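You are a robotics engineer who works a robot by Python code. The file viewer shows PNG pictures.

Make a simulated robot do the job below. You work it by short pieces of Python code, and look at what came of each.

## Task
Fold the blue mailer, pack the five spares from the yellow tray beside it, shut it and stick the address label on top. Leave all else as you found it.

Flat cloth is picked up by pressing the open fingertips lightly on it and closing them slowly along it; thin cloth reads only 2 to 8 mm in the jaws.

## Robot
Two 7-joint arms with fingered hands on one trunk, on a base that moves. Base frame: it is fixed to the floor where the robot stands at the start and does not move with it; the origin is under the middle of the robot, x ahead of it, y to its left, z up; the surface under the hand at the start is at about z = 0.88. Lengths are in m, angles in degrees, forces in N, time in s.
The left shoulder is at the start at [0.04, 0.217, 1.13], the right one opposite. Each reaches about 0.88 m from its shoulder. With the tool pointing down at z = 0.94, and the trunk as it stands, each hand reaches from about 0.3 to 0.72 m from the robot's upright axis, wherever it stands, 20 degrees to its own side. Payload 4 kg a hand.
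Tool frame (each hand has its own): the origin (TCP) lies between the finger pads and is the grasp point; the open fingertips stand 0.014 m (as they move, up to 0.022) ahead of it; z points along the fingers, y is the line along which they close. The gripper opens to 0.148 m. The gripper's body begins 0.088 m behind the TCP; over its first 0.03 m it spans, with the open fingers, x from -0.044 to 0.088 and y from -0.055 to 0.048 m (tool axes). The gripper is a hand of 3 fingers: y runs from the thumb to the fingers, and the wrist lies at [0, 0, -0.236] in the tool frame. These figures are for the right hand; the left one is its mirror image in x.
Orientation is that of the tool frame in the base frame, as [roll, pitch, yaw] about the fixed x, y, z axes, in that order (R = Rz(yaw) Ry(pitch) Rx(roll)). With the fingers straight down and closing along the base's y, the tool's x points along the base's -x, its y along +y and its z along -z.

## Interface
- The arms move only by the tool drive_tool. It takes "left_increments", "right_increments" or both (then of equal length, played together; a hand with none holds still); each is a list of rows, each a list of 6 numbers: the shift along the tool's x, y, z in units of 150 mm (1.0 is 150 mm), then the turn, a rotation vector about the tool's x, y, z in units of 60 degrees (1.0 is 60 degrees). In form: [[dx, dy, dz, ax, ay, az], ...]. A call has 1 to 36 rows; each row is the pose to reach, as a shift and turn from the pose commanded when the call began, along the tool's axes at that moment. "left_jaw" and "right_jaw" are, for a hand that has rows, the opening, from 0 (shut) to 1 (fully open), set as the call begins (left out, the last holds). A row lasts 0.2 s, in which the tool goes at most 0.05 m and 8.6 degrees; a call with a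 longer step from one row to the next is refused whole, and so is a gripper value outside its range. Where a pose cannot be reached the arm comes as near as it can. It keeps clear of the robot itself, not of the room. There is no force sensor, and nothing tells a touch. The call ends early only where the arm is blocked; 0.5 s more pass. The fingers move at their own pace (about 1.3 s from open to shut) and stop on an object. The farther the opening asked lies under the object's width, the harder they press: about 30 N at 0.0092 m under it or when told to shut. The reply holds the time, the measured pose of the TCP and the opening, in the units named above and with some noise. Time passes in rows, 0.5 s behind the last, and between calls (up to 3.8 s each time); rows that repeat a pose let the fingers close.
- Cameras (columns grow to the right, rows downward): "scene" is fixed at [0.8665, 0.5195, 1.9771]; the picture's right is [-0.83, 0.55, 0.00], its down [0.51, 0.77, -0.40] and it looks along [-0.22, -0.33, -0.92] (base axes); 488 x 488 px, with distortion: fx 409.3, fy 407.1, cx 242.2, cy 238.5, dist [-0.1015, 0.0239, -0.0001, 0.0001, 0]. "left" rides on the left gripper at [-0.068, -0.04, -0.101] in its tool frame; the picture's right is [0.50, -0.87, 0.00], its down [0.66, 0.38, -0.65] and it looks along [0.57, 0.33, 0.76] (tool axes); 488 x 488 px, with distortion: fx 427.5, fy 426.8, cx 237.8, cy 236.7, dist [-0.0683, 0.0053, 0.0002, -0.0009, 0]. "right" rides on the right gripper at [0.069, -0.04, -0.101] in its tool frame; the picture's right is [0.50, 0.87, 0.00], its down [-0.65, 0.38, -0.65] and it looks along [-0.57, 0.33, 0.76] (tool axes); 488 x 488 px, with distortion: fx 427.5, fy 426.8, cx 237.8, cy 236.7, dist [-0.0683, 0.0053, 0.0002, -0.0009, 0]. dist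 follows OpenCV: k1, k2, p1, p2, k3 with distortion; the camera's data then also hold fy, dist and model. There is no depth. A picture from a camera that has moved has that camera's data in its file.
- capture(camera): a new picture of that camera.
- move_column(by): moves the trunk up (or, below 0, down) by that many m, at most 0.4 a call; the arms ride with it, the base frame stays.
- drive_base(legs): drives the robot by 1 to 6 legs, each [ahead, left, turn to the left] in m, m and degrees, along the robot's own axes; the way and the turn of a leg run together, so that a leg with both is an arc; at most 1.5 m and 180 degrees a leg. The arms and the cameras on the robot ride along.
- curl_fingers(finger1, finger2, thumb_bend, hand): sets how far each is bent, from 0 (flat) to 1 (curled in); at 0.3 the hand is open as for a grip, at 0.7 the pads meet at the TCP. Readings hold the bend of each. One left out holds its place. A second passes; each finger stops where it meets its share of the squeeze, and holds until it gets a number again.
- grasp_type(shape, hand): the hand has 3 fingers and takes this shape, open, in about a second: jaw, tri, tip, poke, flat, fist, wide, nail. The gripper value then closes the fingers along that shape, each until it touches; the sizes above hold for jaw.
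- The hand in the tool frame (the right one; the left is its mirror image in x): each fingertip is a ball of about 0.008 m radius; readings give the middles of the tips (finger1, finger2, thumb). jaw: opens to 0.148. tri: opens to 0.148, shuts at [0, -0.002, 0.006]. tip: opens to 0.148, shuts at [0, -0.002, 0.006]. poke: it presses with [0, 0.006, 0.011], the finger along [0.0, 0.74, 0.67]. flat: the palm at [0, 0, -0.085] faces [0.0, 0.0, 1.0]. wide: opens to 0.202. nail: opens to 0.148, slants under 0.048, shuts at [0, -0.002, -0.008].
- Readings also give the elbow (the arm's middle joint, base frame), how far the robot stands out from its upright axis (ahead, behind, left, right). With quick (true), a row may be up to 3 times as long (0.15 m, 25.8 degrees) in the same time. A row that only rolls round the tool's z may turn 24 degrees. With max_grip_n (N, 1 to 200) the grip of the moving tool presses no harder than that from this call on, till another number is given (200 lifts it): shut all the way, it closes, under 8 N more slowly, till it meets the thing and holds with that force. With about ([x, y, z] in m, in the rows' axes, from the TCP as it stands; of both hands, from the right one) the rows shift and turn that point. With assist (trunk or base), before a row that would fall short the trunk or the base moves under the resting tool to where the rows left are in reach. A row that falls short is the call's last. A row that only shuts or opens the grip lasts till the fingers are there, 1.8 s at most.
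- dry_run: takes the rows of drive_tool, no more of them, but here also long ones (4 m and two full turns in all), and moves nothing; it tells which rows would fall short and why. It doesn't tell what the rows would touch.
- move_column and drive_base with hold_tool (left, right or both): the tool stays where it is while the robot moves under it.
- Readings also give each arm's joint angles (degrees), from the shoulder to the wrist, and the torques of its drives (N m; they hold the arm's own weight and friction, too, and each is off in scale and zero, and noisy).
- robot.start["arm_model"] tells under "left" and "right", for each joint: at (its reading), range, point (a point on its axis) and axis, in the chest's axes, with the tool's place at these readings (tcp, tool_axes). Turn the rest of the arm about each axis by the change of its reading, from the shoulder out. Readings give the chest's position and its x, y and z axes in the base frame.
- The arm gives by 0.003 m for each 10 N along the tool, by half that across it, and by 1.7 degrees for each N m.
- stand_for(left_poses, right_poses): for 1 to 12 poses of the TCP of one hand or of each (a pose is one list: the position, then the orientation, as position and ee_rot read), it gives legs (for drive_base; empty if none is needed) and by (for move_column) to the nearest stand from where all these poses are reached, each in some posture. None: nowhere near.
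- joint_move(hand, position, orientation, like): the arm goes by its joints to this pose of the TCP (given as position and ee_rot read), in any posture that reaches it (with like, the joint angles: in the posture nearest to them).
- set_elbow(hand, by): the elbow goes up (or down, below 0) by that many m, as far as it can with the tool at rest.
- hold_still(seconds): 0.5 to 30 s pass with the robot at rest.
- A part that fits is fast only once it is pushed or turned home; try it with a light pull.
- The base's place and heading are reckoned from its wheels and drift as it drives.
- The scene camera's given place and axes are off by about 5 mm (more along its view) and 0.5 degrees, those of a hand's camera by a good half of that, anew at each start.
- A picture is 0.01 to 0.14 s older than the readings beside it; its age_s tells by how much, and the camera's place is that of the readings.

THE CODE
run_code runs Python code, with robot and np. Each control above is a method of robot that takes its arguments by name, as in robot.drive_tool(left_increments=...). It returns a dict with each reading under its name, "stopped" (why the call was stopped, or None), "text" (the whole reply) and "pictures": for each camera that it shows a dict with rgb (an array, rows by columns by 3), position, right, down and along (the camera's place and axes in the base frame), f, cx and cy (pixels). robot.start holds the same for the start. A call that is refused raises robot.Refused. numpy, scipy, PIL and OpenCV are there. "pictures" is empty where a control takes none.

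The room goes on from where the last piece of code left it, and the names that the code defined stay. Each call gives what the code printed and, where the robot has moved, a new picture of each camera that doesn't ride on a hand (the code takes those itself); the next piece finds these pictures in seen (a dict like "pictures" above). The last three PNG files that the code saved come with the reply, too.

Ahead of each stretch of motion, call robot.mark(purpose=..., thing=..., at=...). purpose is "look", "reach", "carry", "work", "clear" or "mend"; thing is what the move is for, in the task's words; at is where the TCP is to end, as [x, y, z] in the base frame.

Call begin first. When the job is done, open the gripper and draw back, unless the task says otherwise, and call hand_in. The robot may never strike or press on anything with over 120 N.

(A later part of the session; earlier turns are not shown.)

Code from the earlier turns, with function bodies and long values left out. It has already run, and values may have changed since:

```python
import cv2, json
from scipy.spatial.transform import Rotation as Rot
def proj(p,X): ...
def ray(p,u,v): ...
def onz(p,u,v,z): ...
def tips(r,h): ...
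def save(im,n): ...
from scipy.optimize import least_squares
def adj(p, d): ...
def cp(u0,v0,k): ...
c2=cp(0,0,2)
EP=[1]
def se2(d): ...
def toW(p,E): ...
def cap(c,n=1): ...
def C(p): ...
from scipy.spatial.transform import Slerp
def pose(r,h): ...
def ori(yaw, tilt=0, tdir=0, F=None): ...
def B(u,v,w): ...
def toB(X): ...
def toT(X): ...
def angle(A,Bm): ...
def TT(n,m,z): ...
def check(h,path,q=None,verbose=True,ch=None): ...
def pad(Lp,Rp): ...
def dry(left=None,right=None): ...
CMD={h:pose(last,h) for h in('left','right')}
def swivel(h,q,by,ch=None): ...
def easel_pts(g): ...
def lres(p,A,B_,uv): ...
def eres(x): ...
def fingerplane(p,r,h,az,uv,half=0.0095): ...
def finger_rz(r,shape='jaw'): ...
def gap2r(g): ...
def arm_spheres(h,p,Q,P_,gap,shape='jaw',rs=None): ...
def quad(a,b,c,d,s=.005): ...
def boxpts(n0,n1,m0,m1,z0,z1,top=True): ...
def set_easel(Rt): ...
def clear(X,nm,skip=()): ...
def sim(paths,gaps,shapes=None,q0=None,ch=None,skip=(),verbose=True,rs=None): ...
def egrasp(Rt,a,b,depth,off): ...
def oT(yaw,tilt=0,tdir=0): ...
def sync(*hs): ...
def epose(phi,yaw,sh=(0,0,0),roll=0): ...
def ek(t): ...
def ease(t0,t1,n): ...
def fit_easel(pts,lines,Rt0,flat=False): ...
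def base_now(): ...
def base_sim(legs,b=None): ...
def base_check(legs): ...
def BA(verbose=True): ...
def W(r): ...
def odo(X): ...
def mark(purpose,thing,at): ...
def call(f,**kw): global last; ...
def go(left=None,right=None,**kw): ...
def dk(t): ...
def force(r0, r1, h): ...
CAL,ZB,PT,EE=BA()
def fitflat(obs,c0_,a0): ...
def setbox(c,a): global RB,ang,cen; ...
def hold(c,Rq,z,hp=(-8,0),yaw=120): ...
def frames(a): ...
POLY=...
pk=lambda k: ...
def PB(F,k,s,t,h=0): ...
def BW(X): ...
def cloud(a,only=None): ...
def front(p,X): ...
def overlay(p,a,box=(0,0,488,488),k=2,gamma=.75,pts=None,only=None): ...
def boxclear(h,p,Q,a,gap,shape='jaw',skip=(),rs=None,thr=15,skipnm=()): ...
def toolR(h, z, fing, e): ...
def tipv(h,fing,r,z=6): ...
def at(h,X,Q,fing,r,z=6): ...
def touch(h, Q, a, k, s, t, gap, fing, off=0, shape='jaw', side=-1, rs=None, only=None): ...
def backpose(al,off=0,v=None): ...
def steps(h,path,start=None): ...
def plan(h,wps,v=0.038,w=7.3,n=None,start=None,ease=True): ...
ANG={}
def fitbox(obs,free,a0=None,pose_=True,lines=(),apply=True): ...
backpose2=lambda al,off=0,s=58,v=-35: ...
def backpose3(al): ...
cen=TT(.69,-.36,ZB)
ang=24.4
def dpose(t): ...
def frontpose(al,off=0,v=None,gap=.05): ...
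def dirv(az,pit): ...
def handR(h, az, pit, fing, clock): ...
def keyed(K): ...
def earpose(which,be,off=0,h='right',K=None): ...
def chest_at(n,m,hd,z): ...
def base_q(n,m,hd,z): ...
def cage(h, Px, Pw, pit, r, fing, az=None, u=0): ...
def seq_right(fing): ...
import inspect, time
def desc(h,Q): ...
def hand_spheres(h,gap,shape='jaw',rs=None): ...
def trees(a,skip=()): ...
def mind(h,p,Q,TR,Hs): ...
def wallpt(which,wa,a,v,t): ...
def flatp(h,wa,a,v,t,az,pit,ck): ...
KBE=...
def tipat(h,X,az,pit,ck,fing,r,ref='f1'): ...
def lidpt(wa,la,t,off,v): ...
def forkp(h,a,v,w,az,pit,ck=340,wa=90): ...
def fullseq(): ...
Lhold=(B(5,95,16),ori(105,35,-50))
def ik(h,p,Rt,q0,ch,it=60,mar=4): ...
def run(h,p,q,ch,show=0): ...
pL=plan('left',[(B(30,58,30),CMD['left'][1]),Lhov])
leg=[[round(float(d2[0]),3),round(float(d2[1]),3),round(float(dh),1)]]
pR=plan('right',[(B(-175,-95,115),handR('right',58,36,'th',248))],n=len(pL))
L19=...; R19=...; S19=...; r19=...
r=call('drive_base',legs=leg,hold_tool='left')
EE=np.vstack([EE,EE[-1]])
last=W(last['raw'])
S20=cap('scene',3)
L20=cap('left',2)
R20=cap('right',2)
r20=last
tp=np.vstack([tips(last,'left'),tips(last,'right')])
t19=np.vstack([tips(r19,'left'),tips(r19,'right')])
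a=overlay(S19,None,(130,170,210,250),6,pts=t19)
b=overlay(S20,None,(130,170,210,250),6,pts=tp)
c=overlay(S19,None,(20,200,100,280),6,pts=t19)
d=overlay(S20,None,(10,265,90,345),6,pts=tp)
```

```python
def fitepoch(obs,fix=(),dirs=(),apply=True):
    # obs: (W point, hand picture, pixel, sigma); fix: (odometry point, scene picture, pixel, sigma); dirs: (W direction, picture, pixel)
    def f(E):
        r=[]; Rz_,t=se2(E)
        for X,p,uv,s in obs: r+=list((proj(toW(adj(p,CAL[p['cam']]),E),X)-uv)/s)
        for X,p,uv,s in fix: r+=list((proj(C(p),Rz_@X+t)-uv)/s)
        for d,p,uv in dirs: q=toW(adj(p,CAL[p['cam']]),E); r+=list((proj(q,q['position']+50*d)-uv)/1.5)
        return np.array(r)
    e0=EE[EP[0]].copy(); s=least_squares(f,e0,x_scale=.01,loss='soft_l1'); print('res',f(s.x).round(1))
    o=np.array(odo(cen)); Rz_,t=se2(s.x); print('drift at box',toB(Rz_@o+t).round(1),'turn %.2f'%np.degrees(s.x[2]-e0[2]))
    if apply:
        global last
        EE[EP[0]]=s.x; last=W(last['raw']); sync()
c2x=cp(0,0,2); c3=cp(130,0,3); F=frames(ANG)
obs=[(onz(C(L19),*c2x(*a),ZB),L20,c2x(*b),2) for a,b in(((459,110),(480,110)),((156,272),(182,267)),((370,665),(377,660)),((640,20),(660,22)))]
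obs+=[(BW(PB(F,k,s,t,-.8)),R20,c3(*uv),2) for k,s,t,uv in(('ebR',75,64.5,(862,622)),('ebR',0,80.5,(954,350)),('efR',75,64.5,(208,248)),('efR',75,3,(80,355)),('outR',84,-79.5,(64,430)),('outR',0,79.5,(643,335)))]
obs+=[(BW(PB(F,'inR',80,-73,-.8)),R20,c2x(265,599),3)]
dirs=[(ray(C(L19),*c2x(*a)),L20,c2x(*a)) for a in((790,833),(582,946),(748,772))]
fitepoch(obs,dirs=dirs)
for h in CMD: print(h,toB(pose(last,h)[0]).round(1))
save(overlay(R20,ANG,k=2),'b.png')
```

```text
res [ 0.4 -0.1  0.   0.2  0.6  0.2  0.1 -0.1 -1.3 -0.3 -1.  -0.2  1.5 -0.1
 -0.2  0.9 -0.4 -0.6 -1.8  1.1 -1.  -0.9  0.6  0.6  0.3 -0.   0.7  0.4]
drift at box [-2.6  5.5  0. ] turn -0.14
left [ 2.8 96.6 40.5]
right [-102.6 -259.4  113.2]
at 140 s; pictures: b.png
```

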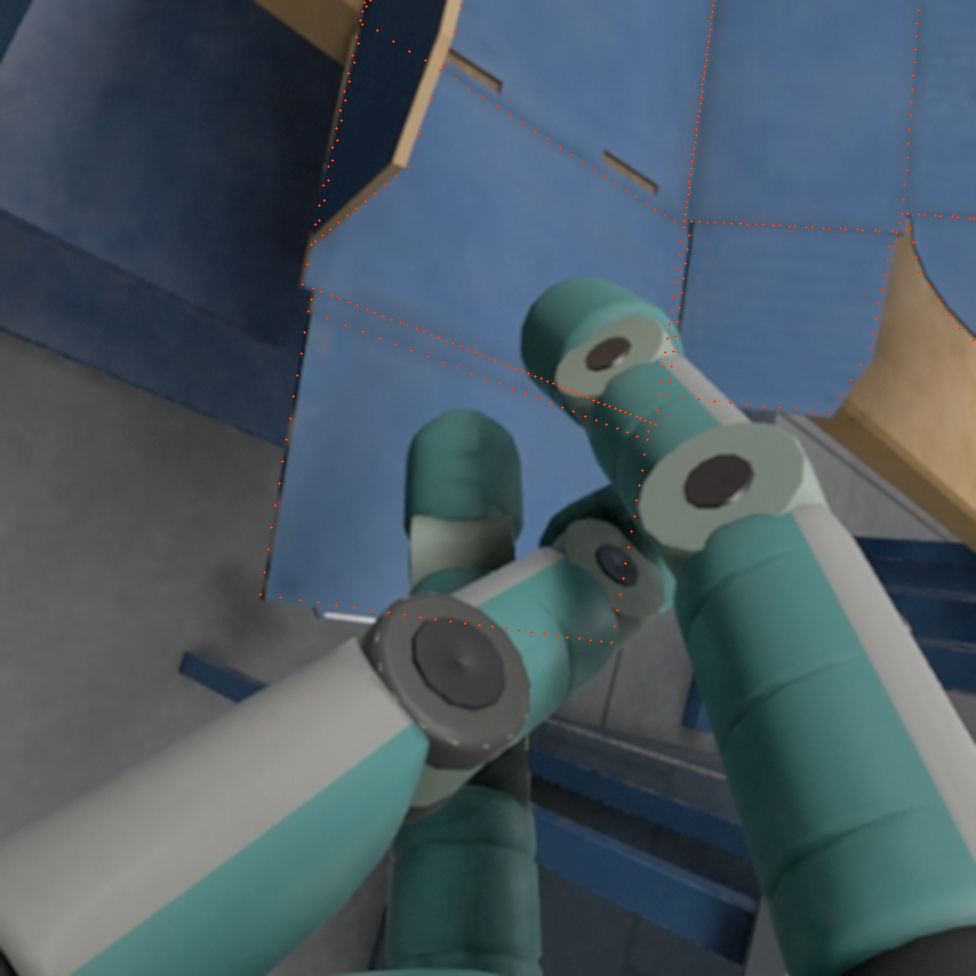

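```python
def lowest(h,Q,gap,shape='jaw'):
    Hs,nm=hand_spheres(h,gap,shape); z=(Hs[:,:3]@Q.T)[:,2]-Hs[:,3]; i=z.argmin(); return -z[i]*1000,nm[i]
print(lowest('left',Lhold[1],.006),lowest('left',ori(120,12,270),.006))
def panelpts(a,k,step=4):
    pg=np.array(POLY[pk(k)],float); s,t=np.meshgrid(np.arange(pg[:,0].min(),pg[:,0].max()+.1,step*.75),np.arange(pg[:,1].min(),pg[:,1].max()+.1,step*.75)); P=np.c_[s.ravel(),t.ravel()]
    c=pg.astype(np.float32); P=P[[cv2.pointPolygonTest(c,(float(x),float(y)),False)>=0 for x,y in P]]; return P
PP={k:panelpts({},k) for k in frames({})}
def pdist(a,k,X,rad): 
    Y=BW(PB(frames(a),k,*PP[k].T,-.8)); d=(np.linalg.norm(X[:,None]-Y[None],axis=-1).min(1)-rad)*1000-.8; return d.min(),d.argmin()
def pushsim(h,path,k,a0,gap,shape,wall=None,start=None,every=1,skip=()):
    a=dict(a0); Hs,nm=hand_spheres(h,gap,shape); prev=start or CMD[h]
    for i,(p,Q) in enumerate(path):
        who=''
        for t in(.25,.5,.75,1):
            pp=prev[0]+t*(p-prev[0]); QQ=Slerp([0,1],Rot.from_matrix([prev[1],Q]))(t).as_matrix(); X=pp+Hs[:,:3]@QQ.T
            if wall: a.update(wall(a.get(k,0)))
            for _ in range(60):
                d,j=pdist(a,k,X,Hs[:,3])
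                if d>=0: break
                a[k]=a.get(k,0)+1; who=nm[j]
        prev=(p,Q)
        if i%every==0: print(i,toB(p).round(),k,round(a.get(k,0)),who,'|',boxclear(h,p,Q,a,gap,shape,skip=(k,)+tuple(skip),thr=12))
    return a
wb=keyed([(0,56),(25,68),(60,72),(90,72),(125,64),(160,58)])
pa=plan('right',[(B(20,-255,75),handR('right',76,22,'th',252))]+[flatp('right',*k) for k in KBE]); print(len(pa))
pushsim('right',pa,'ebR',ANG,0,'flat',lambda e:{'back':float(wb(e)[0])})
dry(right=pa); sim({'right':pa},{},{'right':'flat'})
```

```text
(np.float64(19.20024411900992), 'f1tip') (np.float64(15.012399903900508), 'f1tip')
16
0 [ -86. -260.  109.] ebR 0  | 
1 [ -54. -261.  100.] ebR 0  | 
2 [ -22. -259.   90.] ebR 0  | 
3 [   9. -256.   79.] ebR 0  | 
4 [  41. -253.   66.] ebR 0  | 
5 [  75. -250.   48.] ebR 0  | 
6 [ 106. -243.   32.] ebR 0  | 
7 [ 125. -226.   26.] ebR 0  | 
8 [ 128. -189.   26.] ebR 0  | 
9 [ 104. -183.   36.] ebR 13 f1 | 
10 [  71. -182.   51.] ebR 40 f1tip | 
11 [  40. -171.   55.] ebR 66 f1tip | 
12 [  26. -142.   57.] ebR 95 f1tip | 
13 [  36. -110.   59.] ebR 124 f1tip | 
14 [ 45. -79.  59.] ebR 149 f2tip | 
15 [ 48. -67.  59.] ebR 157 f2tip | 
DRY: ok
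right 16 rows err 0.0001 q [ 39.  19. -45.  85. 103. -63.  40.] elb [ 1.23 -0.49  1.01] wr [ 1.04 -0.29  1.04]
   r-table 28 f2tip@8
at 140 s; pictures: scene
```

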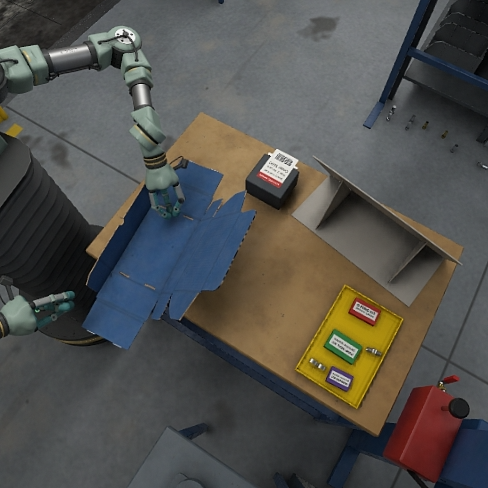

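```python
Lhold=(B(5,95,13.5),Lhold[1])
pL=plan('left',[Lhold],n=5)
pa=plan('right',[(B(20,-255,75),handR('right',76,22,'th',252)),flatp('right',*KBE[0]),flatp('right',*KBE[1])])
pa+=plan('right',[flatp('right',*k) for k in KBE[2:]],v=.021,start=pa[-1]); print(len(pa))
r0=last
mark('work','right back ear of the mailer',pa[-1][0])
go(left=pL,right=pa)
print(force(r0,last,'left'))
S21=cap('scene',3); L21=cap('left',2); R21=cap('right',2); r21=last
a=dict(ANG,ebR=155,back=58)
save(overlay(S21,a,(40,130,290,380),4),'a.png'); save(overlay(L21,a,k=2),'b.png'); save(overlay(R21,a,k=2),'c.png')
```

```text
22
left B [ 6.1 97.4 19.2] err [1.1 2.4 5.7] ang 0.7 gap 0.0052 q [  55.   60.  -77.  112. -129.   52.   55.] elbT [ 0.41 -0.66  1.15]
right B [ 48.5 -68.5  59.7] err [ 0.3 -1.6  1.1] ang 0.4 gap 0.0001 q [ 40.  20. -47.  85. 104. -61.  40.] elbT [ 1.23 -0.49  1.01]
[ 1.1  6.1 11.1]
at 146 s; pictures: scene, a.png, b.png, c.png
```

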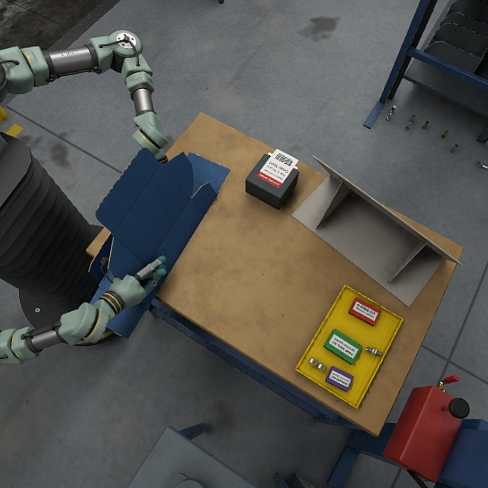

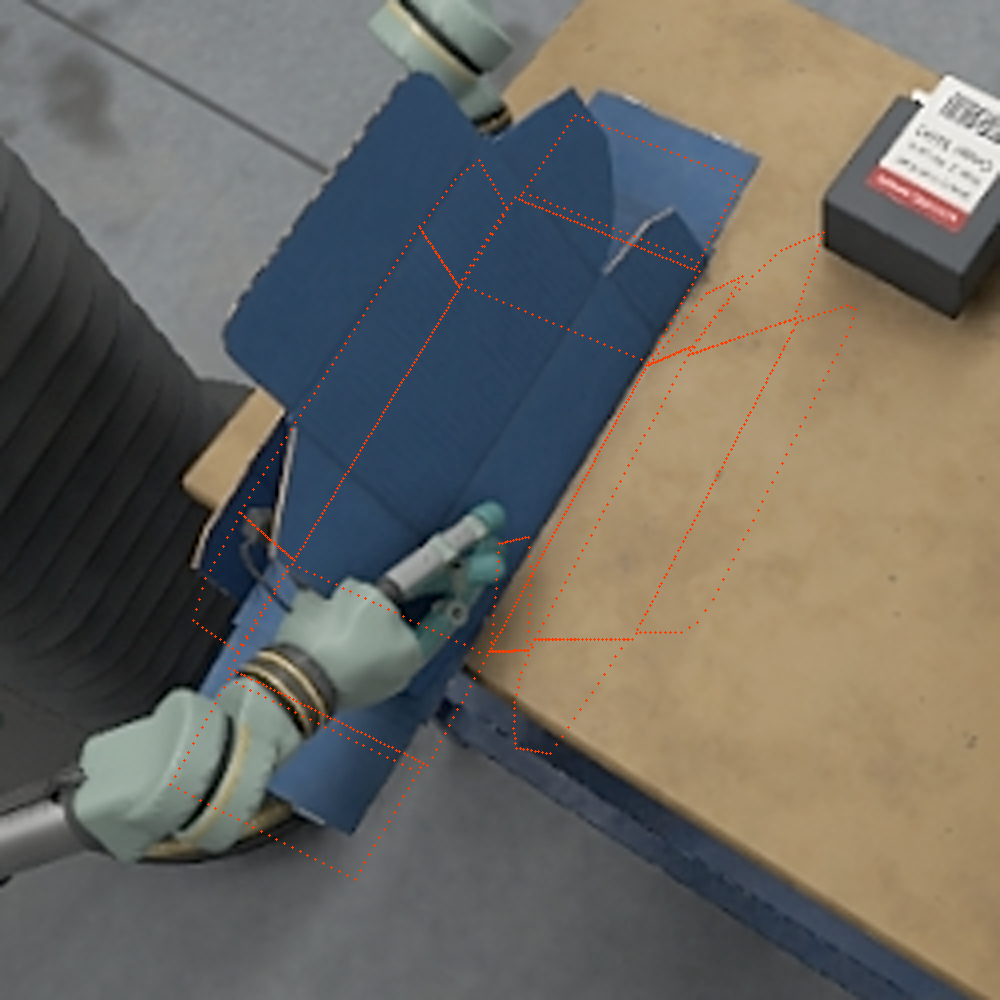

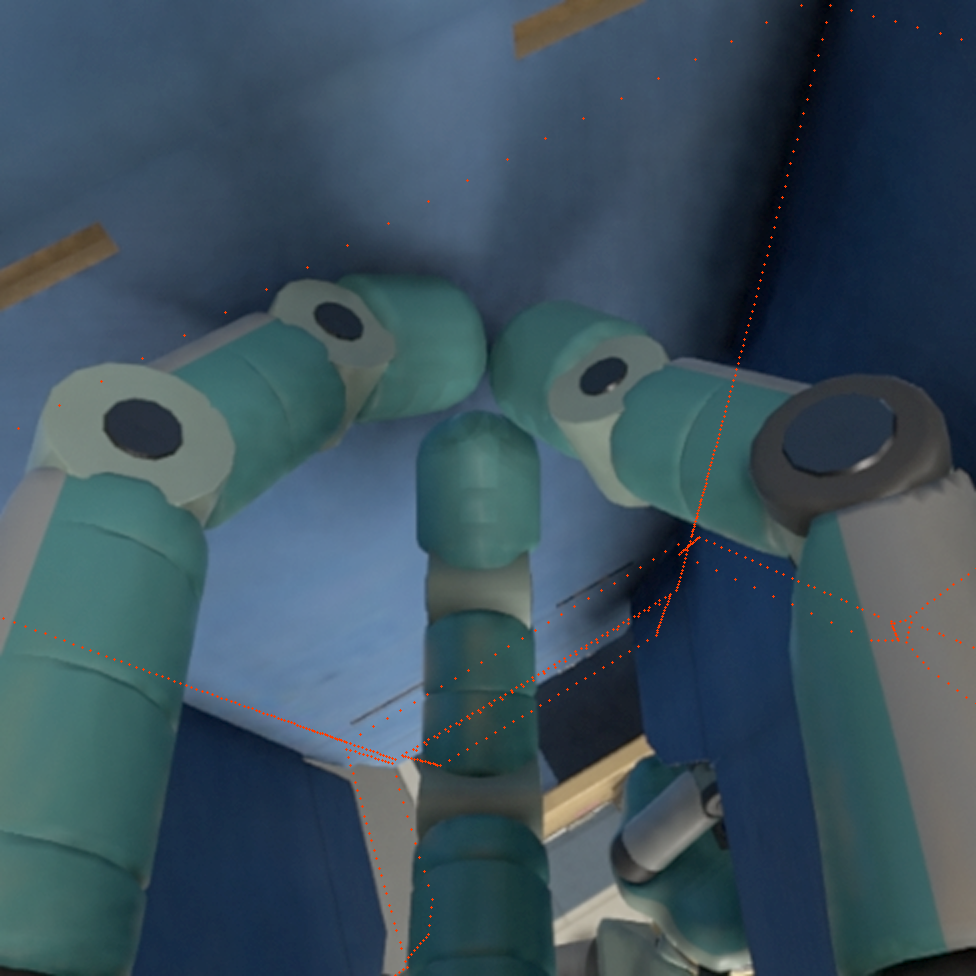

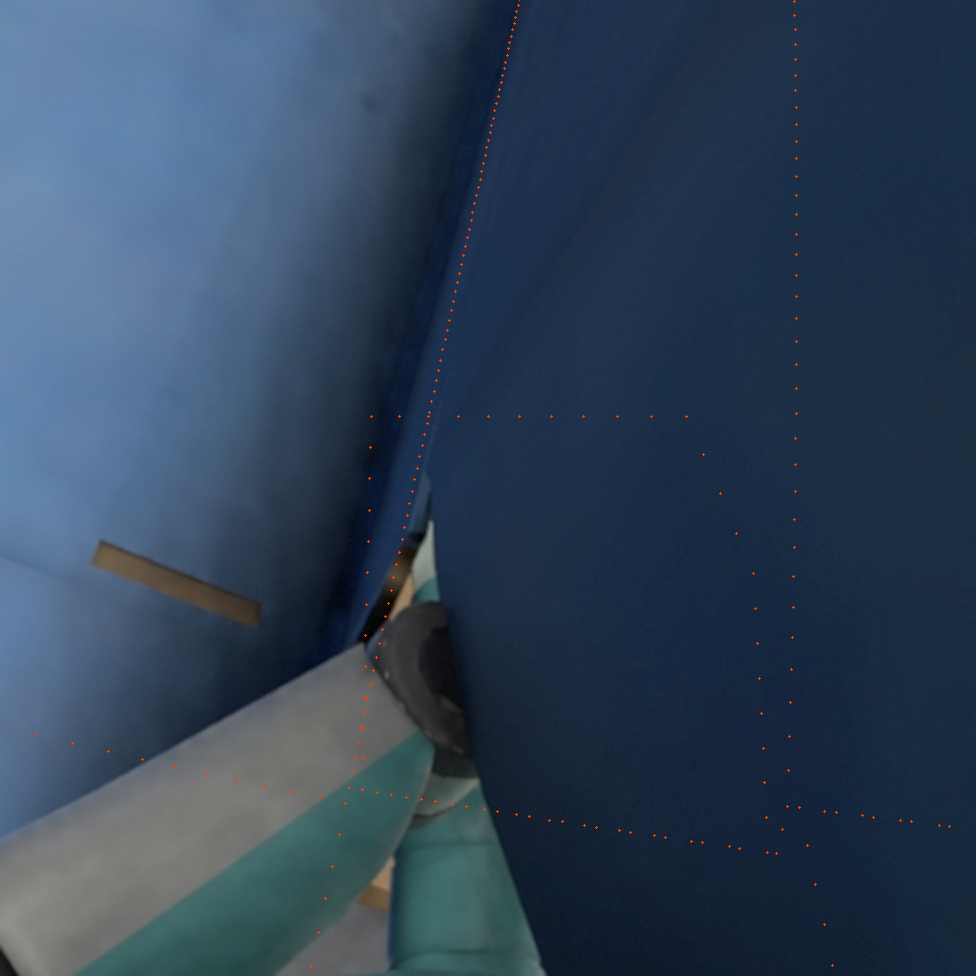

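```python
c4=cp(40,130,4)
obs=[(k,s,t,S21,c4(*uv)) for k,s,t,uv in(('inL',80,73,(760,157)),('inL',80,-73,(597,91)),('inR',80,73,(352,833)),('ebL',75,64.5,(674,208)),('ebL',75,3,(708,260)),('ebL',0,80.5,(608,272)),('dustL',74,122,(572,88)),('lid',154,112,(497,140)),('lid',154,-112,(291,421)),('dustR',74,122,(273,556)),('efR',75,64.5,(197,567)))]
obs+=[('base',26,116.5,L21,c2x(515,43)),('base',-26,116.5,L21,c2x(108,236)),('base',26,-116.5,R21,c2x(97,553)),('base',59,-116.5,R21,c2x(260,616))]
fitbox(obs,['back','lid','dustR','dustL','ebL','front'],dict(ANG,back=125,lid=0))
print(toT(cen),[toB(pose(last,h)[0]).round(1) for h in CMD],desc('right',pose(last,'right')[1]))
print(boxclear('right',*pose(last,'right'),ANG,0,'flat',thr=25)); print(boxclear('left',*pose(last,'left'),ANG,0.006,thr=25))
save(overlay(S21,ANG,(40,130,290,380),4),'a.png'); save(overlay(L21,ANG,k=2,gamma=.55),'b.png'); save(overlay(R21,ANG,k=2,gamma=.5),'c.png')
```

```text
res [ 0.9  1.1  1.1  0.4  0.1  1.3 -0.6  0.4  0.5  0.2  0.3  1.2  0.  -0.3
 -1.5 -0.2  0.3  1.9 -0.3  2.1 -0.6  1.2 -1.7 -3.8 -1.3 -1.1 -0.6  3.4
 -1.3  2.8] shift B [-2.8 25.2] turn -2.33 {'back': np.float64(116.7), 'lid': np.float64(-3.5), 'dustR': np.float64(-11.1), 'dustL': np.float64(1.0), 'ebL': np.float64(-0.4), 'front': np.float64(73.8)}
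box T [ 0.7394 -0.3425  0.8821] yaw T 95.29
[ 0.73938718 -0.34254738  0.88207619] [array([ 6. , 72.5, 19.2]), array([ 55.1, -91.6,  59.7])] (82, 25, {'th': 255, 'f1': 15, 'f2': 135})
back:-3th lid:4th ebR:-5th dustR:-6body
base:0f1tip back:8th lid:9th ebL:14th dustL:11th outL:19f1
at 146 s; pictures: a.png, b.png, c.png
```

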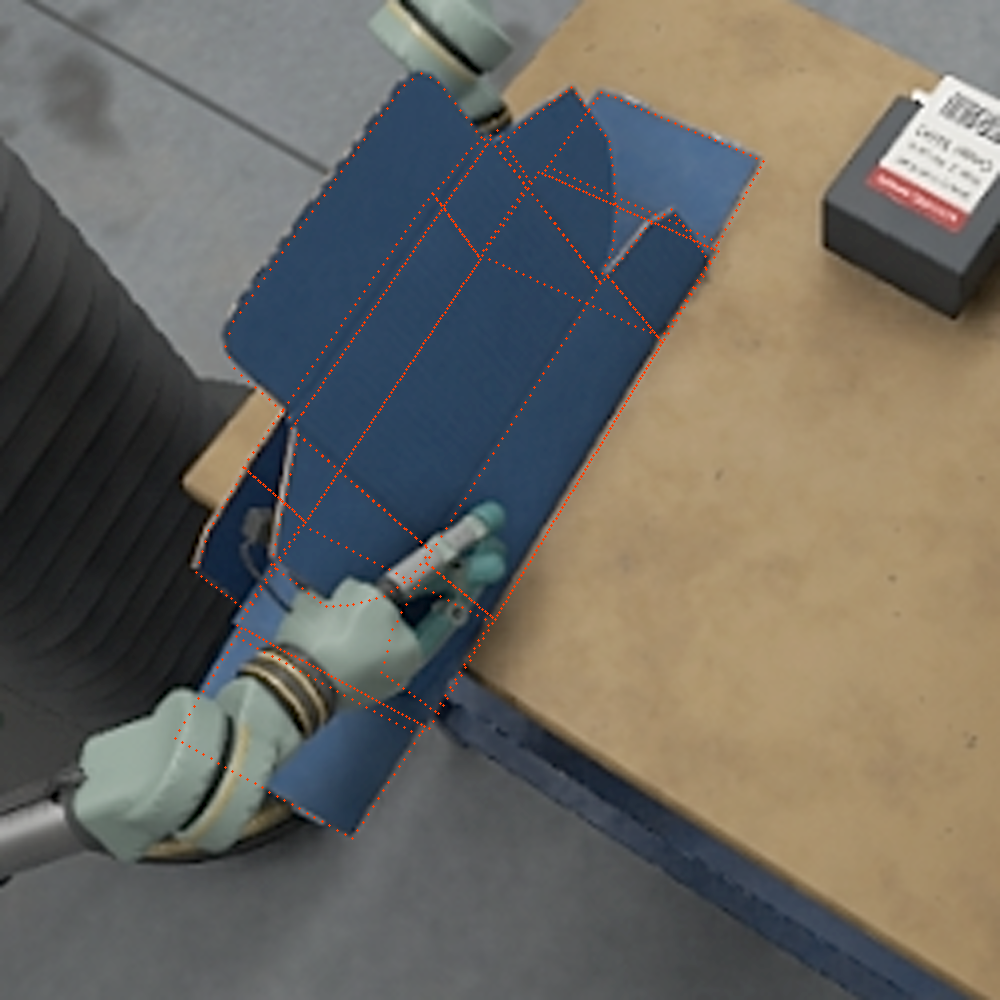

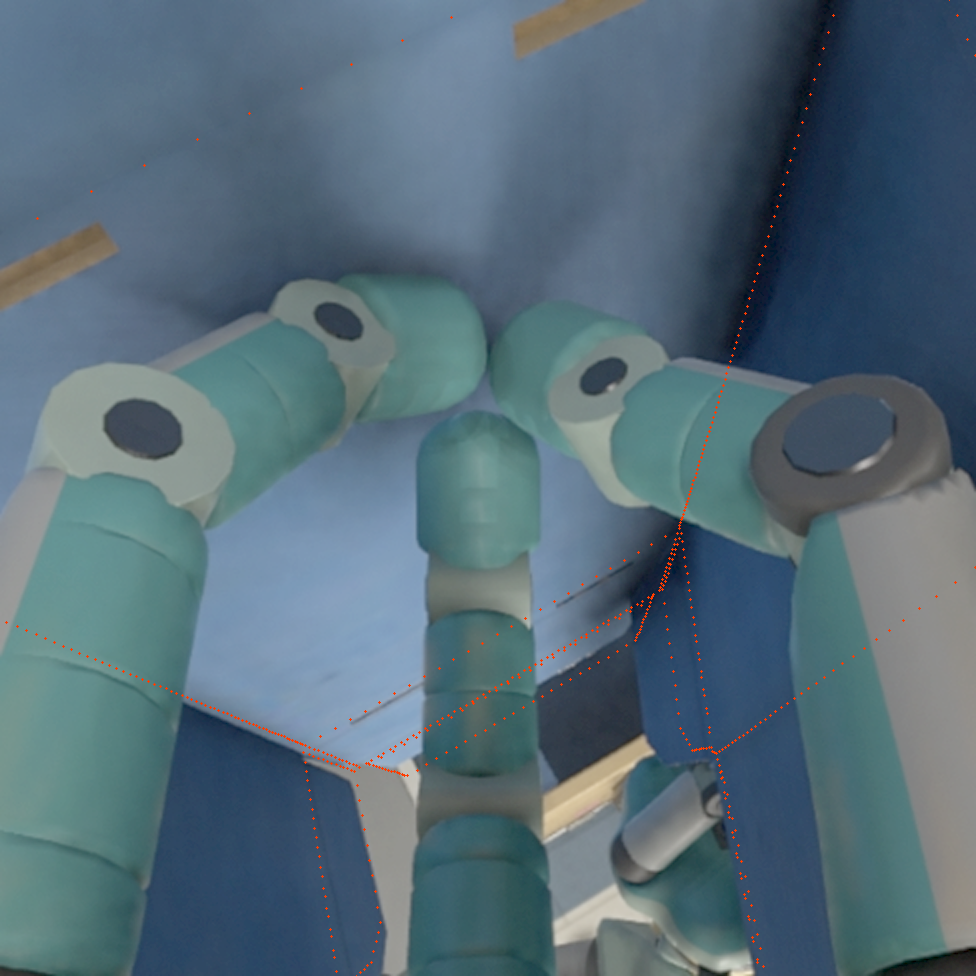

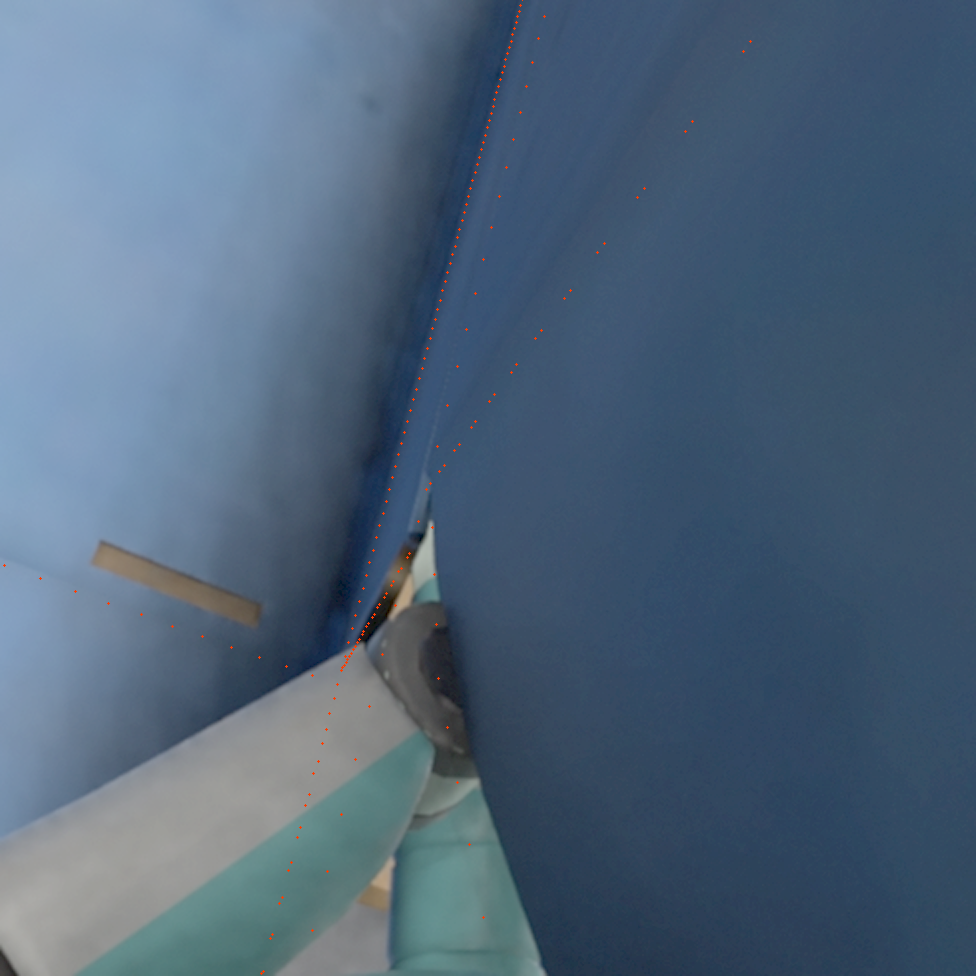

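```python
from scipy.optimize import minimize
from scipy.spatial import ConvexHull
PG={}
for k,v in POLY.items():
    P=np.array(v,float); P=P[ConvexHull(P).vertices]; E=np.roll(P,-1,0)-P; x,y=P.T; cr=x*np.roll(y,-1)-np.roll(x,-1)*y; A=cr.sum()/2
    PG[k]=(P,E,(E**2).sum(1),A,np.array([((x+np.roll(x,-1))*cr).sum(),((y+np.roll(y,-1))*cr).sum()])/6/A)
def pdis(F,k,X):
    o,e1,e2,n=F[k]; P,E,L,_,_=PG[pk(k)]; Y=X-o; st=np.stack([Y@e1,Y@e2],1); h=Y@n+.85
    D=st[:,None]-P[None]; ins=((E[:,0]*D[...,1]-E[:,1]*D[...,0])>=0).all(1); t=np.clip((D*E).sum(-1)/L,0,1)
    do=np.sqrt(((D-t[...,None]*E)**2).sum(-1).min(1)); do[ins]=0; return np.hypot(do,h),h,do
KH=dict(front=2.5,back=2.5,lid=2.4,tuck=2.3,ef=1.6,eb=1.6,dust=2.0,out=2.0,**{'in':1.0})
BRK=dict(ef=35,eb=35,lid=25,tuck=25,dust=25,out=25,front=25,back=25,**{'in':25})
EARP=np.array([(75,3),(50,3),(25,3),(4,3),(75,64.5),(61,70.5),(48,76.5),(25,78.4),(4,80.2),(75,34)],float)
def qsim(h,path,gaps,dofs,a0,mx,shape='jaw',start=None,show=1,panels=None,sg=.42,g0=None,extra=None):
    a=dict(a0); mx=dict(mx); prev=start or CMD[h]; gp=(gaps[0] if hasattr(gaps,'__len__') else gaps) if g0 is None else g0; out=[]
    kk=np.array([KH[pk(d)] for d in dofs]); panels=panels or [k for k in frames({}) if k!='base' and not k.endswith('L' if h=='right' else 'R')]
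    for i,(p,Q) in enumerate(path):
        g1=gaps[min(i,len(gaps)-1)] if hasattr(gaps,'__len__') else gaps
        n=int(max(1,np.linalg.norm(p-prev[0])/.005,angle(Q,prev[1])/3,abs(g1-gp)/.008)); sl=Slerp([0,1],Rot.from_matrix([prev[1],Q]))
        for t in np.arange(1,n+1)/n:
            Hs,nm=hand_spheres(h,gp+t*(g1-gp),shape); X=toB(prev[0]+t*(p-prev[0])+Hs[:,:3]@sl(t).as_matrix().T); R_=Hs[:,3]*1000
            if extra is not None: X=np.vstack([X,extra[:,:3]]); R_=np.r_[R_,extra[:,3]]; nm=list(nm)+['other']*len(extra)
            F=frames(a); near={k:np.where(pdis(F,k,X)[0]-R_<22)[0] for k in panels}; near={k:v for k,v in near.items() if len(v)}
            x0=np.array([a.get(d,0.) for d in dofs]); m=np.array([mx.get(d,0.) for d in dofs]); fr=np.array([KH[pk(d)]*7 if mx.get(d,0)>25 else BRK[pk(d)] for d in dofs])
            def En(x,rep=False):
                b=dict(a); b.update(zip(dofs,x)); F=frames(b); xm=np.minimum(x,m); ex=np.maximum(x-m,0)
                E=(.5*kk*(xm-.5*m)**2+kk*(.5*m*ex+.25*ex**2)+fr*np.sqrt((x-x0)**2+.02)+20*np.minimum(x+10,0)**2).sum()*np.pi/180; o=[]
                for k,(oo,e1,e2,nn) in F.items(): g=PG[pk(k)]; E+=g[3]*sg*9.81e-6*(oo[2]+g[4][0]*e1[2]+g[4][1]*e2[2])
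                for k,ix in near.items():
                    pen=np.maximum(0,R_[ix]+.85-pdis(F,k,X[ix])[0]); E+=(pen**2).sum()
                    if rep and pen.max()>.02: j=ix[pen.argmax()]; oo,e1,e2,_=F[k]; o.append(f'{nm[j]}>{k}({(X[j]-oo)@e1:.0f},{(X[j]-oo)@e2:.0f}){2*pen.sum():.1f}N')
                for e in dofs:
                    if e[0]!='e': continue
                    Y=PB(F,e,*EARP.T,-.85); S_=e[-1]
                    for k in('base','out'+S_,'top'+S_,'in'+S_):
                        d,hh,do=pdis(F,k,Y); pen=np.where((hh>-5)&(do<2),np.maximum(0,1.7-hh-do),0); E+=(pen**2).sum()
                        if rep and pen.max()>.02: o.append(f'{e}>{k} {2*pen.sum():.1f}N')
                return o if rep else E
            s=minimize(En,x0,method='BFGS',options=dict(maxiter=30,gtol=2e-2,eps=1e-3)); rep=En(s.x,True); a.update(zip(dofs,s.x))
            for d in dofs: mx[d]=max(mx.get(d,0),a[d])
        prev=(p,Q); gp=g1; out.append(dict(a))
        if show and(i%show==0 or i==len(path)-1): print(i,toB(p).round().astype(int),{d:int(round(a[d])) for d in dofs},' '.join(rep),'| low %.0f'%(X[:,2]-R_)[:len(Hs)].min())
    return a,mx
# replay of what just happened, in the old box frame
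cen_now,ang_now=cen.copy(),ang
t0=time.time(); setbox(TT(.764,-.3364,ZB),ang+2.33)
qsim('right',pa[8:],0,['back','ebR','dustR','outR'],dict(back=56,lid=-2,front=79),dict(back=140),'flat',start=pa[7])
setbox(cen_now,ang_now); print(time.time()-t0)
```

```text
box T [ 0.764  -0.3364  0.8821] yaw T 97.62
0 [ 127 -200   26] {'back': 56, 'ebR': 0, 'dustR': 0, 'outR': 0}  | low -1
1 [ 125 -185   26] {'back': 56, 'ebR': 0, 'dustR': 0, 'outR': 0}  | low -1
2 [ 116 -186   32] {'back': 61, 'ebR': 0, 'dustR': 0, 'outR': 0} f1>ebR(67,74)0.4N | low 5
3 [ 100 -186   41] {'back': 73, 'ebR': 3, 'dustR': 0, 'outR': -1} f1>ebR(60,70)0.6N | low 15
4 [  83 -184   48] {'back': 82, 'ebR': 11, 'dustR': 0, 'outR': -1} f1>ebR(51,67)0.9N | low 22
5 [  65 -180   52] {'back': 93, 'ebR': 17, 'dustR': 0, 'outR': -1} f1tip>ebR(42,65)1.2N | low 26
6 [  46 -175   55] {'back': 108, 'ebR': 19, 'dustR': 0, 'outR': -4} f1tip>ebR(36,72)1.5N ebR>outR 0.4N | low 28
7 [  32 -163   56] {'back': 117, 'ebR': 30, 'dustR': 0, 'outR': -13} f2tip>ebR(38,49)3.7N ebR>outR 2.4N | low 29
8 [  26 -146   56] {'back': 137, 'ebR': 18, 'dustR': 0, 'outR': -12} f2tip>ebR(19,55)3.1N ebR>outR 1.2N | low 30
9 [  30 -128   58] {'back': 140, 'ebR': 15, 'dustR': 0, 'outR': -11} f2tip>back(53,-123)1.4N f2tip>ebR(1,53)1.6N ebR>outR 0.2N | low 32
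10 [  36 -109   59] {'back': 136, 'ebR': 15, 'dustR': 5, 'outR': -10} f2>back(49,-112)1.0N th>dustR(57,30)0.8N | low 33
11 [ 41 -91  59] {'back': 132, 'ebR': 15, 'dustR': 17, 'outR': -10} f2>back(47,-94)0.4N th>dustR(54,38)0.7N | low 33
12 [ 46 -74  59] {'back': 131, 'ebR': 15, 'dustR': 22, 'outR': -10} th>dustR(37,35)1.2N | low 32
13 [ 48 -67  59] {'back': 131, 'ebR': 15, 'dustR': 22, 'outR': -10} th>dustR(30,33)1.3N | low 32
box T [ 0.7394 -0.3425  0.8821] yaw T 95.29
3.8779561519622803
at 146 s; pictures: none, as the robot has not moved
```

```python
def g2r(g): return min(82,8+g/.148*74+(1 if .01<g<.12 else 0))
def hookb(h,th,s,w,az,pit,ck,g,wa=80):
    # far finger on the outer face of the back ear folded by th, at height w
    c,sn=np.cos(np.radians(th)),np.sin(np.radians(th)); u0=79.5+w/np.tan(np.radians(wa))
    return tipat(h,(u0-s*sn+9.7*c,-120-s*c-9.7*sn,w),az,pit,ck,'f2',g2r(g))
G1=.055
H1=[tipat('right',(108,-222,24),78,24,15,'f2',g2r(G1)),tipat('right',(106,-184,22),78,24,15,'f2',g2r(G1))]
H2=[hookb('right',th,62,20,78,24,15,G1) for th in(5,20,35,50,65,80,95,108)]
pb=plan('right',H1[1:],start=H1[0],v=.02); pb+=plan('right',H2,start=pb[-1],v=.018); print(len(pb))
A0=dict(back=68,lid=-2,front=75,ebR=5); M0=dict(back=140,front=140,ebR=12)
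for ke in(1.6,2.5,.8):
    KH['eb']=ke; print('k',ke); a1,m1=qsim('right',pb,G1,['back','ebR','outR'],A0,M0,start=H1[0],show=1 if ke==1.6 else 3)
KH['eb']=1.6
```

```text
14
k 1.6
0 [  83 -205   50] {'back': 68, 'ebR': 5, 'outR': 0}  | low 15
1 [  83 -192   49] {'back': 67, 'ebR': 5, 'outR': 0}  | low 14
2 [  82 -179   48] {'back': 66, 'ebR': 5, 'outR': 0}  | low 14
3 [  82 -174   48] {'back': 66, 'ebR': 5, 'outR': 0}  | low 13
4 [  74 -173   47] {'back': 66, 'ebR': 5, 'outR': 0}  | low 12
5 [  60 -172   46] {'back': 66, 'ebR': 12, 'outR': 0} f2tip>ebR(62,20)0.7N | low 11
6 [  45 -171   46] {'back': 66, 'ebR': 24, 'outR': -1} f2tip>ebR(63,14)0.9N | low 11
7 [  31 -166   46] {'back': 66, 'ebR': 37, 'outR': -1} f2tip>ebR(63,8)0.6N | low 11
8 [  18 -158   46] {'back': 66, 'ebR': 50, 'outR': -1} f2tip>ebR(63,3)0.8N | low 11
9 [   8 -147   46] {'back': 65, 'ebR': 28, 'outR': -1}  | low 11
10 [   1 -134   46] {'back': 65, 'ebR': 28, 'outR': -1}  | low 11
11 [  -3 -120   46] {'back': 65, 'ebR': 28, 'outR': -1}  | low 11
12 [  -4 -106   46] {'back': 64, 'ebR': 28, 'outR': -1}  | low 11
13 [  -3 -100   46] {'back': 64, 'ebR': 28, 'outR': -1}  | low 11
k 2.5
0 [  83 -205   50] {'back': 68, 'ebR': 5, 'outR': 0}  | low 15
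3 [  82 -174   48] {'back': 66, 'ebR': 5, 'outR': 0}  | low 13
6 [  45 -171   46] {'back': 66, 'ebR': 24, 'outR': -1} f2tip>ebR(63,14)1.0N | low 11
9 [   8 -147   46] {'back': 65, 'ebR': 29, 'outR': -1}  | low 11
12 [  -4 -106   46] {'back': 65, 'ebR': 28, 'outR': -1}  | low 11
13 [  -3 -100   46] {'back': 64, 'ebR': 28, 'outR': -1}  | low 11
k 0.8
0 [  83 -205   50] {'back': 68, 'ebR': 5, 'outR': 0}  | low 15
3 [  82 -174   48] {'back': 66, 'ebR': 5, 'outR': 0}  | low 13
6 [  45 -171   46] {'back': 66, 'ebR': 25, 'outR': -1} f2tip>ebR(63,14)0.7N | low 11
9 [   8 -147   46] {'back': 57, 'ebR': 31, 'outR': -1}  | low 11
12 [  -4 -106   46] {'back': 57, 'ebR': 30, 'outR': -1}  | low 11
13 [  -3 -100   46] {'back': 57, 'ebR': 30, 'outR': -1}  | low 11
at 146 s; pictures: none, as the robot has not moved
```

```python
def earpt(which,wa,th,s,t,off=8.9):
    a={('back' if which=='b' else 'front'):wa,'e'+which+'R':th}; return PB(frames(a),'e'+which+'R',s,t,-off-.85)
def hookb(h,wa,th,s,t,az,pit,ck,g): return tipat(h,earpt('b',wa,th,s,t),az,pit,ck,'f2',g2r(g))
H1=[tipat('right',(112,-222,28),78,24,15,'f2',g2r(G1)),tipat('right',(110,-186,25),78,24,15,'f2',g2r(G1))]
H2=[hookb('right',wa,th,62,t,78,22,12,G1) for wa,th,t in((68,5,26),(70,20,26),(72,35,26),(74,50,26),(75,65,26),(75,80,27),(74,95,28),(72,108,30))]
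pb=plan('right',H1[1:],start=H1[0],v=.02); pb+=plan('right',H2,start=pb[-1],v=.018); print(len(pb))
for ke,br,b0 in((1.6,35,68),(2.5,60,68),(.8,15,58)):
    KH['eb']=ke; BRK['eb']=br; print('k',ke); a1,m1=qsim('right',pb,G1,['back','ebR','outR'],dict(A0,back=b0),M0,start=H1[0],show=1 if ke==1.6 else 2)
KH['eb']=1.6; BRK['eb']=35
```

```text
13
k 1.6
0 [  87 -202   53] {'back': 68, 'ebR': 5, 'outR': 0}  | low 18
1 [  86 -183   52] {'back': 67, 'ebR': 5, 'outR': 0}  | low 17
2 [  86 -176   51] {'back': 66, 'ebR': 5, 'outR': 0}  | low 16
3 [  78 -175   48] {'back': 66, 'ebR': 5, 'outR': 0}  | low 14
4 [  64 -173   48] {'back': 66, 'ebR': 9, 'outR': 0} f2tip>ebR(62,25)0.6N | low 14
5 [  49 -172   54] {'back': 66, 'ebR': 23, 'outR': -1} f2tip>ebR(62,25)0.9N | low 20
6 [  35 -167   58] {'back': 66, 'ebR': 37, 'outR': -1} f2tip>ebR(63,23)0.6N | low 24
7 [  23 -159   61] {'back': 66, 'ebR': 50, 'outR': -1} f2tip>ebR(64,20)0.8N | low 27
8 [  12 -148   63] {'back': 66, 'ebR': 63, 'outR': -1} f2tip>ebR(65,18)1.0N | low 29
9 [   5 -135   66] {'back': 66, 'ebR': 76, 'outR': -1} f2tip>ebR(65,17)1.1N | low 32
10 [   1 -121   68] {'back': 65, 'ebR': 89, 'outR': -1} f2tip>ebR(66,17)1.3N | low 34
11 [   2 -107   71] {'back': 64, 'ebR': 101, 'outR': -1} f2tip>ebR(66,20)1.4N | low 37
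12 [   4 -101   73] {'back': 63, 'ebR': 106, 'outR': -1} f2tip>ebR(66,20)1.5N | low 39
k 2.5
0 [  87 -202   53] {'back': 68, 'ebR': 5, 'outR': 0}  | low 18
2 [  86 -176   51] {'back': 66, 'ebR': 5, 'outR': 0}  | low 16
4 [  64 -173   48] {'back': 66, 'ebR': 9, 'outR': 0} f2tip>ebR(62,25)1.1N | low 14
6 [  35 -167   58] {'back': 68, 'ebR': 36, 'outR': -1} f2tip>ebR(63,24)1.0N | low 24
8 [  12 -148   63] {'back': 68, 'ebR': 63, 'outR': -1} f2tip>ebR(64,20)1.5N | low 29
10 [   1 -121   68] {'back': 67, 'ebR': 89, 'outR': -1} f2tip>ebR(65,19)2.0N | low 34
12 [   4 -101   73] {'back': 61, 'ebR': 106, 'outR': -1} f2tip>ebR(67,18)2.3N | low 39
k 0.8
0 [  87 -202   53] {'back': 58, 'ebR': 5, 'outR': 0}  | low 18
2 [  86 -176   51] {'back': 58, 'ebR': 5, 'outR': 0}  | low 16
4 [  64 -173   48] {'back': 58, 'ebR': 12, 'outR': 0} f2tip>ebR(62,25)0.3N | low 14
6 [  35 -167   58] {'back': 58, 'ebR': 39, 'outR': -1} f2tip>ebR(65,19)0.3N | low 24
8 [  12 -148   63] {'back': 58, 'ebR': 64, 'outR': -1} f2tip>ebR(66,11)0.5N | low 29
10 [   1 -121   68] {'back': 58, 'ebR': 90, 'outR': -1} f2tip>ebR(67,9)0.6N | low 34
12 [   4 -101   73] {'back': 58, 'ebR': 106, 'outR': -1} f2tip>ebR(67,15)0.7N | low 39
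at 146 s; pictures: none, as the robot has not moved
```

```python
H2=[hookb('right',wa,th,62,t,78,22,12,G1) for wa,th,t in((68,5,28),(70,20,29),(72,35,30),(74,50,31),(75,65,32),(75,80,32),(74,95,32),(72,106,33))]
def pinchb(h,wa,a,v,t,az,pit,dck):
    sg=1 if h=='right' else -1; return BW(wallpt('b',wa,a,sg*v,t)),handR(h,sg*az,pit,'f1',(sg*(90-wa+dck))%360)
G2=.088
K3=[(63,40,-200,66,74,12,-15),(63,26,-165,66,74,12,-15),(63,22,-130,66,72,12,-15),(65,20,-105,64,68,12,-15),(70,17,-85,62,64,12,-15)]
P3=[pinchb('right',*k) for k in K3]
pc=plan('right',P3[1:],start=P3[0],v=.018); n=len(pc)
pc2=plan('right',[pinchb('right',80,10,-82,52,64,12,-15)],start=pc[-1],n=5)
gaps=[G2]*n+list(np.linspace(G2,.036,6)[1:])
for ke,b0,e0 in((1.6,63,55),(2.5,58,50),(.8,68,60)):
    KH['eb']=ke; print('k',ke); a1,m1=qsim('right',pc+pc2,gaps,['back','ebR','dustR','lid'],dict(A0,back=b0,ebR=e0),dict(M0,ebR=106),start=P3[0],show=1)
KH['eb']=1.6
for p,g in zip(pc+pc2,gaps): print(boxclear('right',*p,dict(a1,back=70),g,skip=('ebR',),thr=14),end=' / ')
```

```text
k 1.6
0 [  77 -193   75] {'back': 63, 'ebR': 55, 'dustR': 0, 'lid': -2}  | low 30
1 [  82 -179   72] {'back': 62, 'ebR': 51, 'dustR': 0, 'lid': -2} thtip>ebR(78,28)0.2N | low 27
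2 [  86 -165   71] {'back': 62, 'ebR': 51, 'dustR': 0, 'lid': -2}  | low 26
3 [  89 -150   70] {'back': 62, 'ebR': 52, 'dustR': 0, 'lid': -2}  | low 25
4 [  90 -135   69] {'back': 62, 'ebR': 52, 'dustR': 0, 'lid': -3}  | low 24
5 [  90 -120   68] {'back': 61, 'ebR': 52, 'dustR': 0, 'lid': -3}  | low 23
6 [  88 -105   66] {'back': 61, 'ebR': 52, 'dustR': 0, 'lid': -3}  | low 23
7 [ 86 -91  65] {'back': 61, 'ebR': 52, 'dustR': 0, 'lid': -3}  | low 24
8 [ 85 -85  64] {'back': 61, 'ebR': 52, 'dustR': 0, 'lid': -3} body>ebR(110,55)0.3N | low 24
9 [ 84 -85  63] {'back': 60, 'ebR': 52, 'dustR': 0, 'lid': -3} body>ebR(110,53)0.3N | low 26
10 [ 82 -84  60] {'back': 61, 'ebR': 56, 'dustR': 0, 'lid': -3} f2>back(49,-121)0.8N body>ebR(108,51)0.9N | low 28
11 [ 81 -83  57] {'back': 65, 'ebR': 61, 'dustR': 0, 'lid': -3} f2>back(47,-118)0.9N body>ebR(103,53)0.6N | low 27
12 [ 79 -82  54] {'back': 69, 'ebR': 63, 'dustR': 0, 'lid': -3} f2>back(45,-123)0.9N body>ebR(98,56)0.6N | low 23
13 [ 79 -82  53] {'back': 74, 'ebR': 64, 'dustR': 0, 'lid': -3} f2>back(45,-97)2.4N body>ebR(94,60)3.3N | low 23
k 2.5
0 [  77 -193   75] {'back': 58, 'ebR': 50, 'dustR': 0, 'lid': -2}  | low 30
1 [  82 -179   72] {'back': 58, 'ebR': 50, 'dustR': 0, 'lid': -2}  | low 27
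2 [  86 -165   71] {'back': 58, 'ebR': 50, 'dustR': 0, 'lid': -2}  | low 26
3 [  89 -150   70] {'back': 58, 'ebR': 51, 'dustR': 0, 'lid': -3}  | low 25
4 [  90 -135   69] {'back': 58, 'ebR': 51, 'dustR': 0, 'lid': -3}  | low 24
5 [  90 -120   68] {'back': 58, 'ebR': 51, 'dustR': 0, 'lid': -3}  | low 23
6 [  88 -105   66] {'back': 58, 'ebR': 51, 'dustR': 0, 'lid': -3}  | low 23
7 [ 86 -91  65] {'back': 58, 'ebR': 51, 'dustR': 0, 'lid': -3}  | low 24
8 [ 85 -85  64] {'back': 58, 'ebR': 51, 'dustR': 0, 'lid': -3}  | low 24
9 [ 84 -85  63] {'back': 58, 'ebR': 51, 'dustR': 0, 'lid': -3}  | low 26
10 [ 82 -84  60] {'back': 61, 'ebR': 51, 'dustR': 0, 'lid': -3} f2>back(49,-121)1.4N body>ebR(109,50)3.3N | low 28
11 [ 81 -83  57] {'back': 65, 'ebR': 60, 'dustR': 0, 'lid': -4} f2>back(47,-118)1.1N body>ebR(103,53)0.9N | low 27
12 [ 79 -82  54] {'back': 69, 'ebR': 63, 'dustR': 0, 'lid': -4} f2>back(45,-123)1.0N body>ebR(99,56)1.0N | low 23
13 [ 79 -82  53] {'back': 74, 'ebR': 64, 'dustR': 0, 'lid': -4} f2>back(45,-97)2.4N body>ebR(94,60)3.4N | low 23
k 0.8
0 [  77 -193   75] {'back': 68, 'ebR': 60, 'dustR': 0, 'lid': -2}  | low 30
1 [  82 -179   72] {'back': 67, 'ebR': 63, 'dustR': 0, 'lid': -2} thtip>ebR(76,33)0.2N | low 27
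2 [  86 -165   71] {'back': 67, 'ebR': 72, 'dustR': 0, 'lid': -2} thtip>ebR(65,33)0.3N | low 26
3 [  89 -150   70] {'back': 66, 'ebR': 86, 'dustR': 0, 'lid': -2} thtip>ebR(57,33)0.6N | low 25
4 [  90 -135   69] {'back': 65, 'ebR': 103, 'dustR': 0, 'lid': -3} thtip>ebR(55,31)0.8N | low 24
5 [  90 -120   68] {'back': 62, 'ebR': 118, 'dustR': 0, 'lid': -3} thtip>ebR(58,27)0.9N | low 23
6 [  88 -105   66] {'back': 60, 'ebR': 131, 'dustR': 0, 'lid': -3} thtip>ebR(65,23)0.9N | low 23
7 [ 86 -91  65] {'back': 59, 'ebR': 141, 'dustR': 0, 'lid': -3} thtip>ebR(73,18)0.8N | low 24
8 [ 85 -85  64] {'back': 59, 'ebR': 144, 'dustR': 0, 'lid': -3} thtip>ebR(78,16)0.9N | low 24
9 [ 84 -85  63] {'back': 59, 'ebR': 145, 'dustR': 0, 'lid': -3} thtip>ebR(74,17)0.9N | low 26
10 [ 82 -84  60] {'back': 61, 'ebR': 148, 'dustR': 0, 'lid': -3} f2>back(49,-121)0.8N thtip>ebR(69,19)0.9N | low 28
11 [ 81 -83  57] {'back': 65, 'ebR': 151, 'dustR': 0, 'lid': -3} f2>back(47,-118)1.0N thtip>ebR(65,22)1.0N | low 27
12 [ 79 -82  54] {'back': 69, 'ebR': 156, 'dustR': 0, 'lid': -3} f2>back(46,-123)2.3N f1tip>ebR(57,80)2.6N | low 23
13 [ 79 -82  53] {'back': 74, 'ebR': 168, 'dustR': 0, 'lid': -3} f2>back(45,-97)3.2N f1tip>ebR(52,75)1.4N | low 23
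 /  /  / dustR:12f1tip / lid:13f1tip dustR:10f1tip / lid:10f1tip dustR:11f1tip / lid:11f1tip /  / back:14f2 / back:10f2 / back:7f2 / back:4f2 / back:0f2 / back:-3f2 /
at 146 s; pictures: none, as the robot has not moved
```

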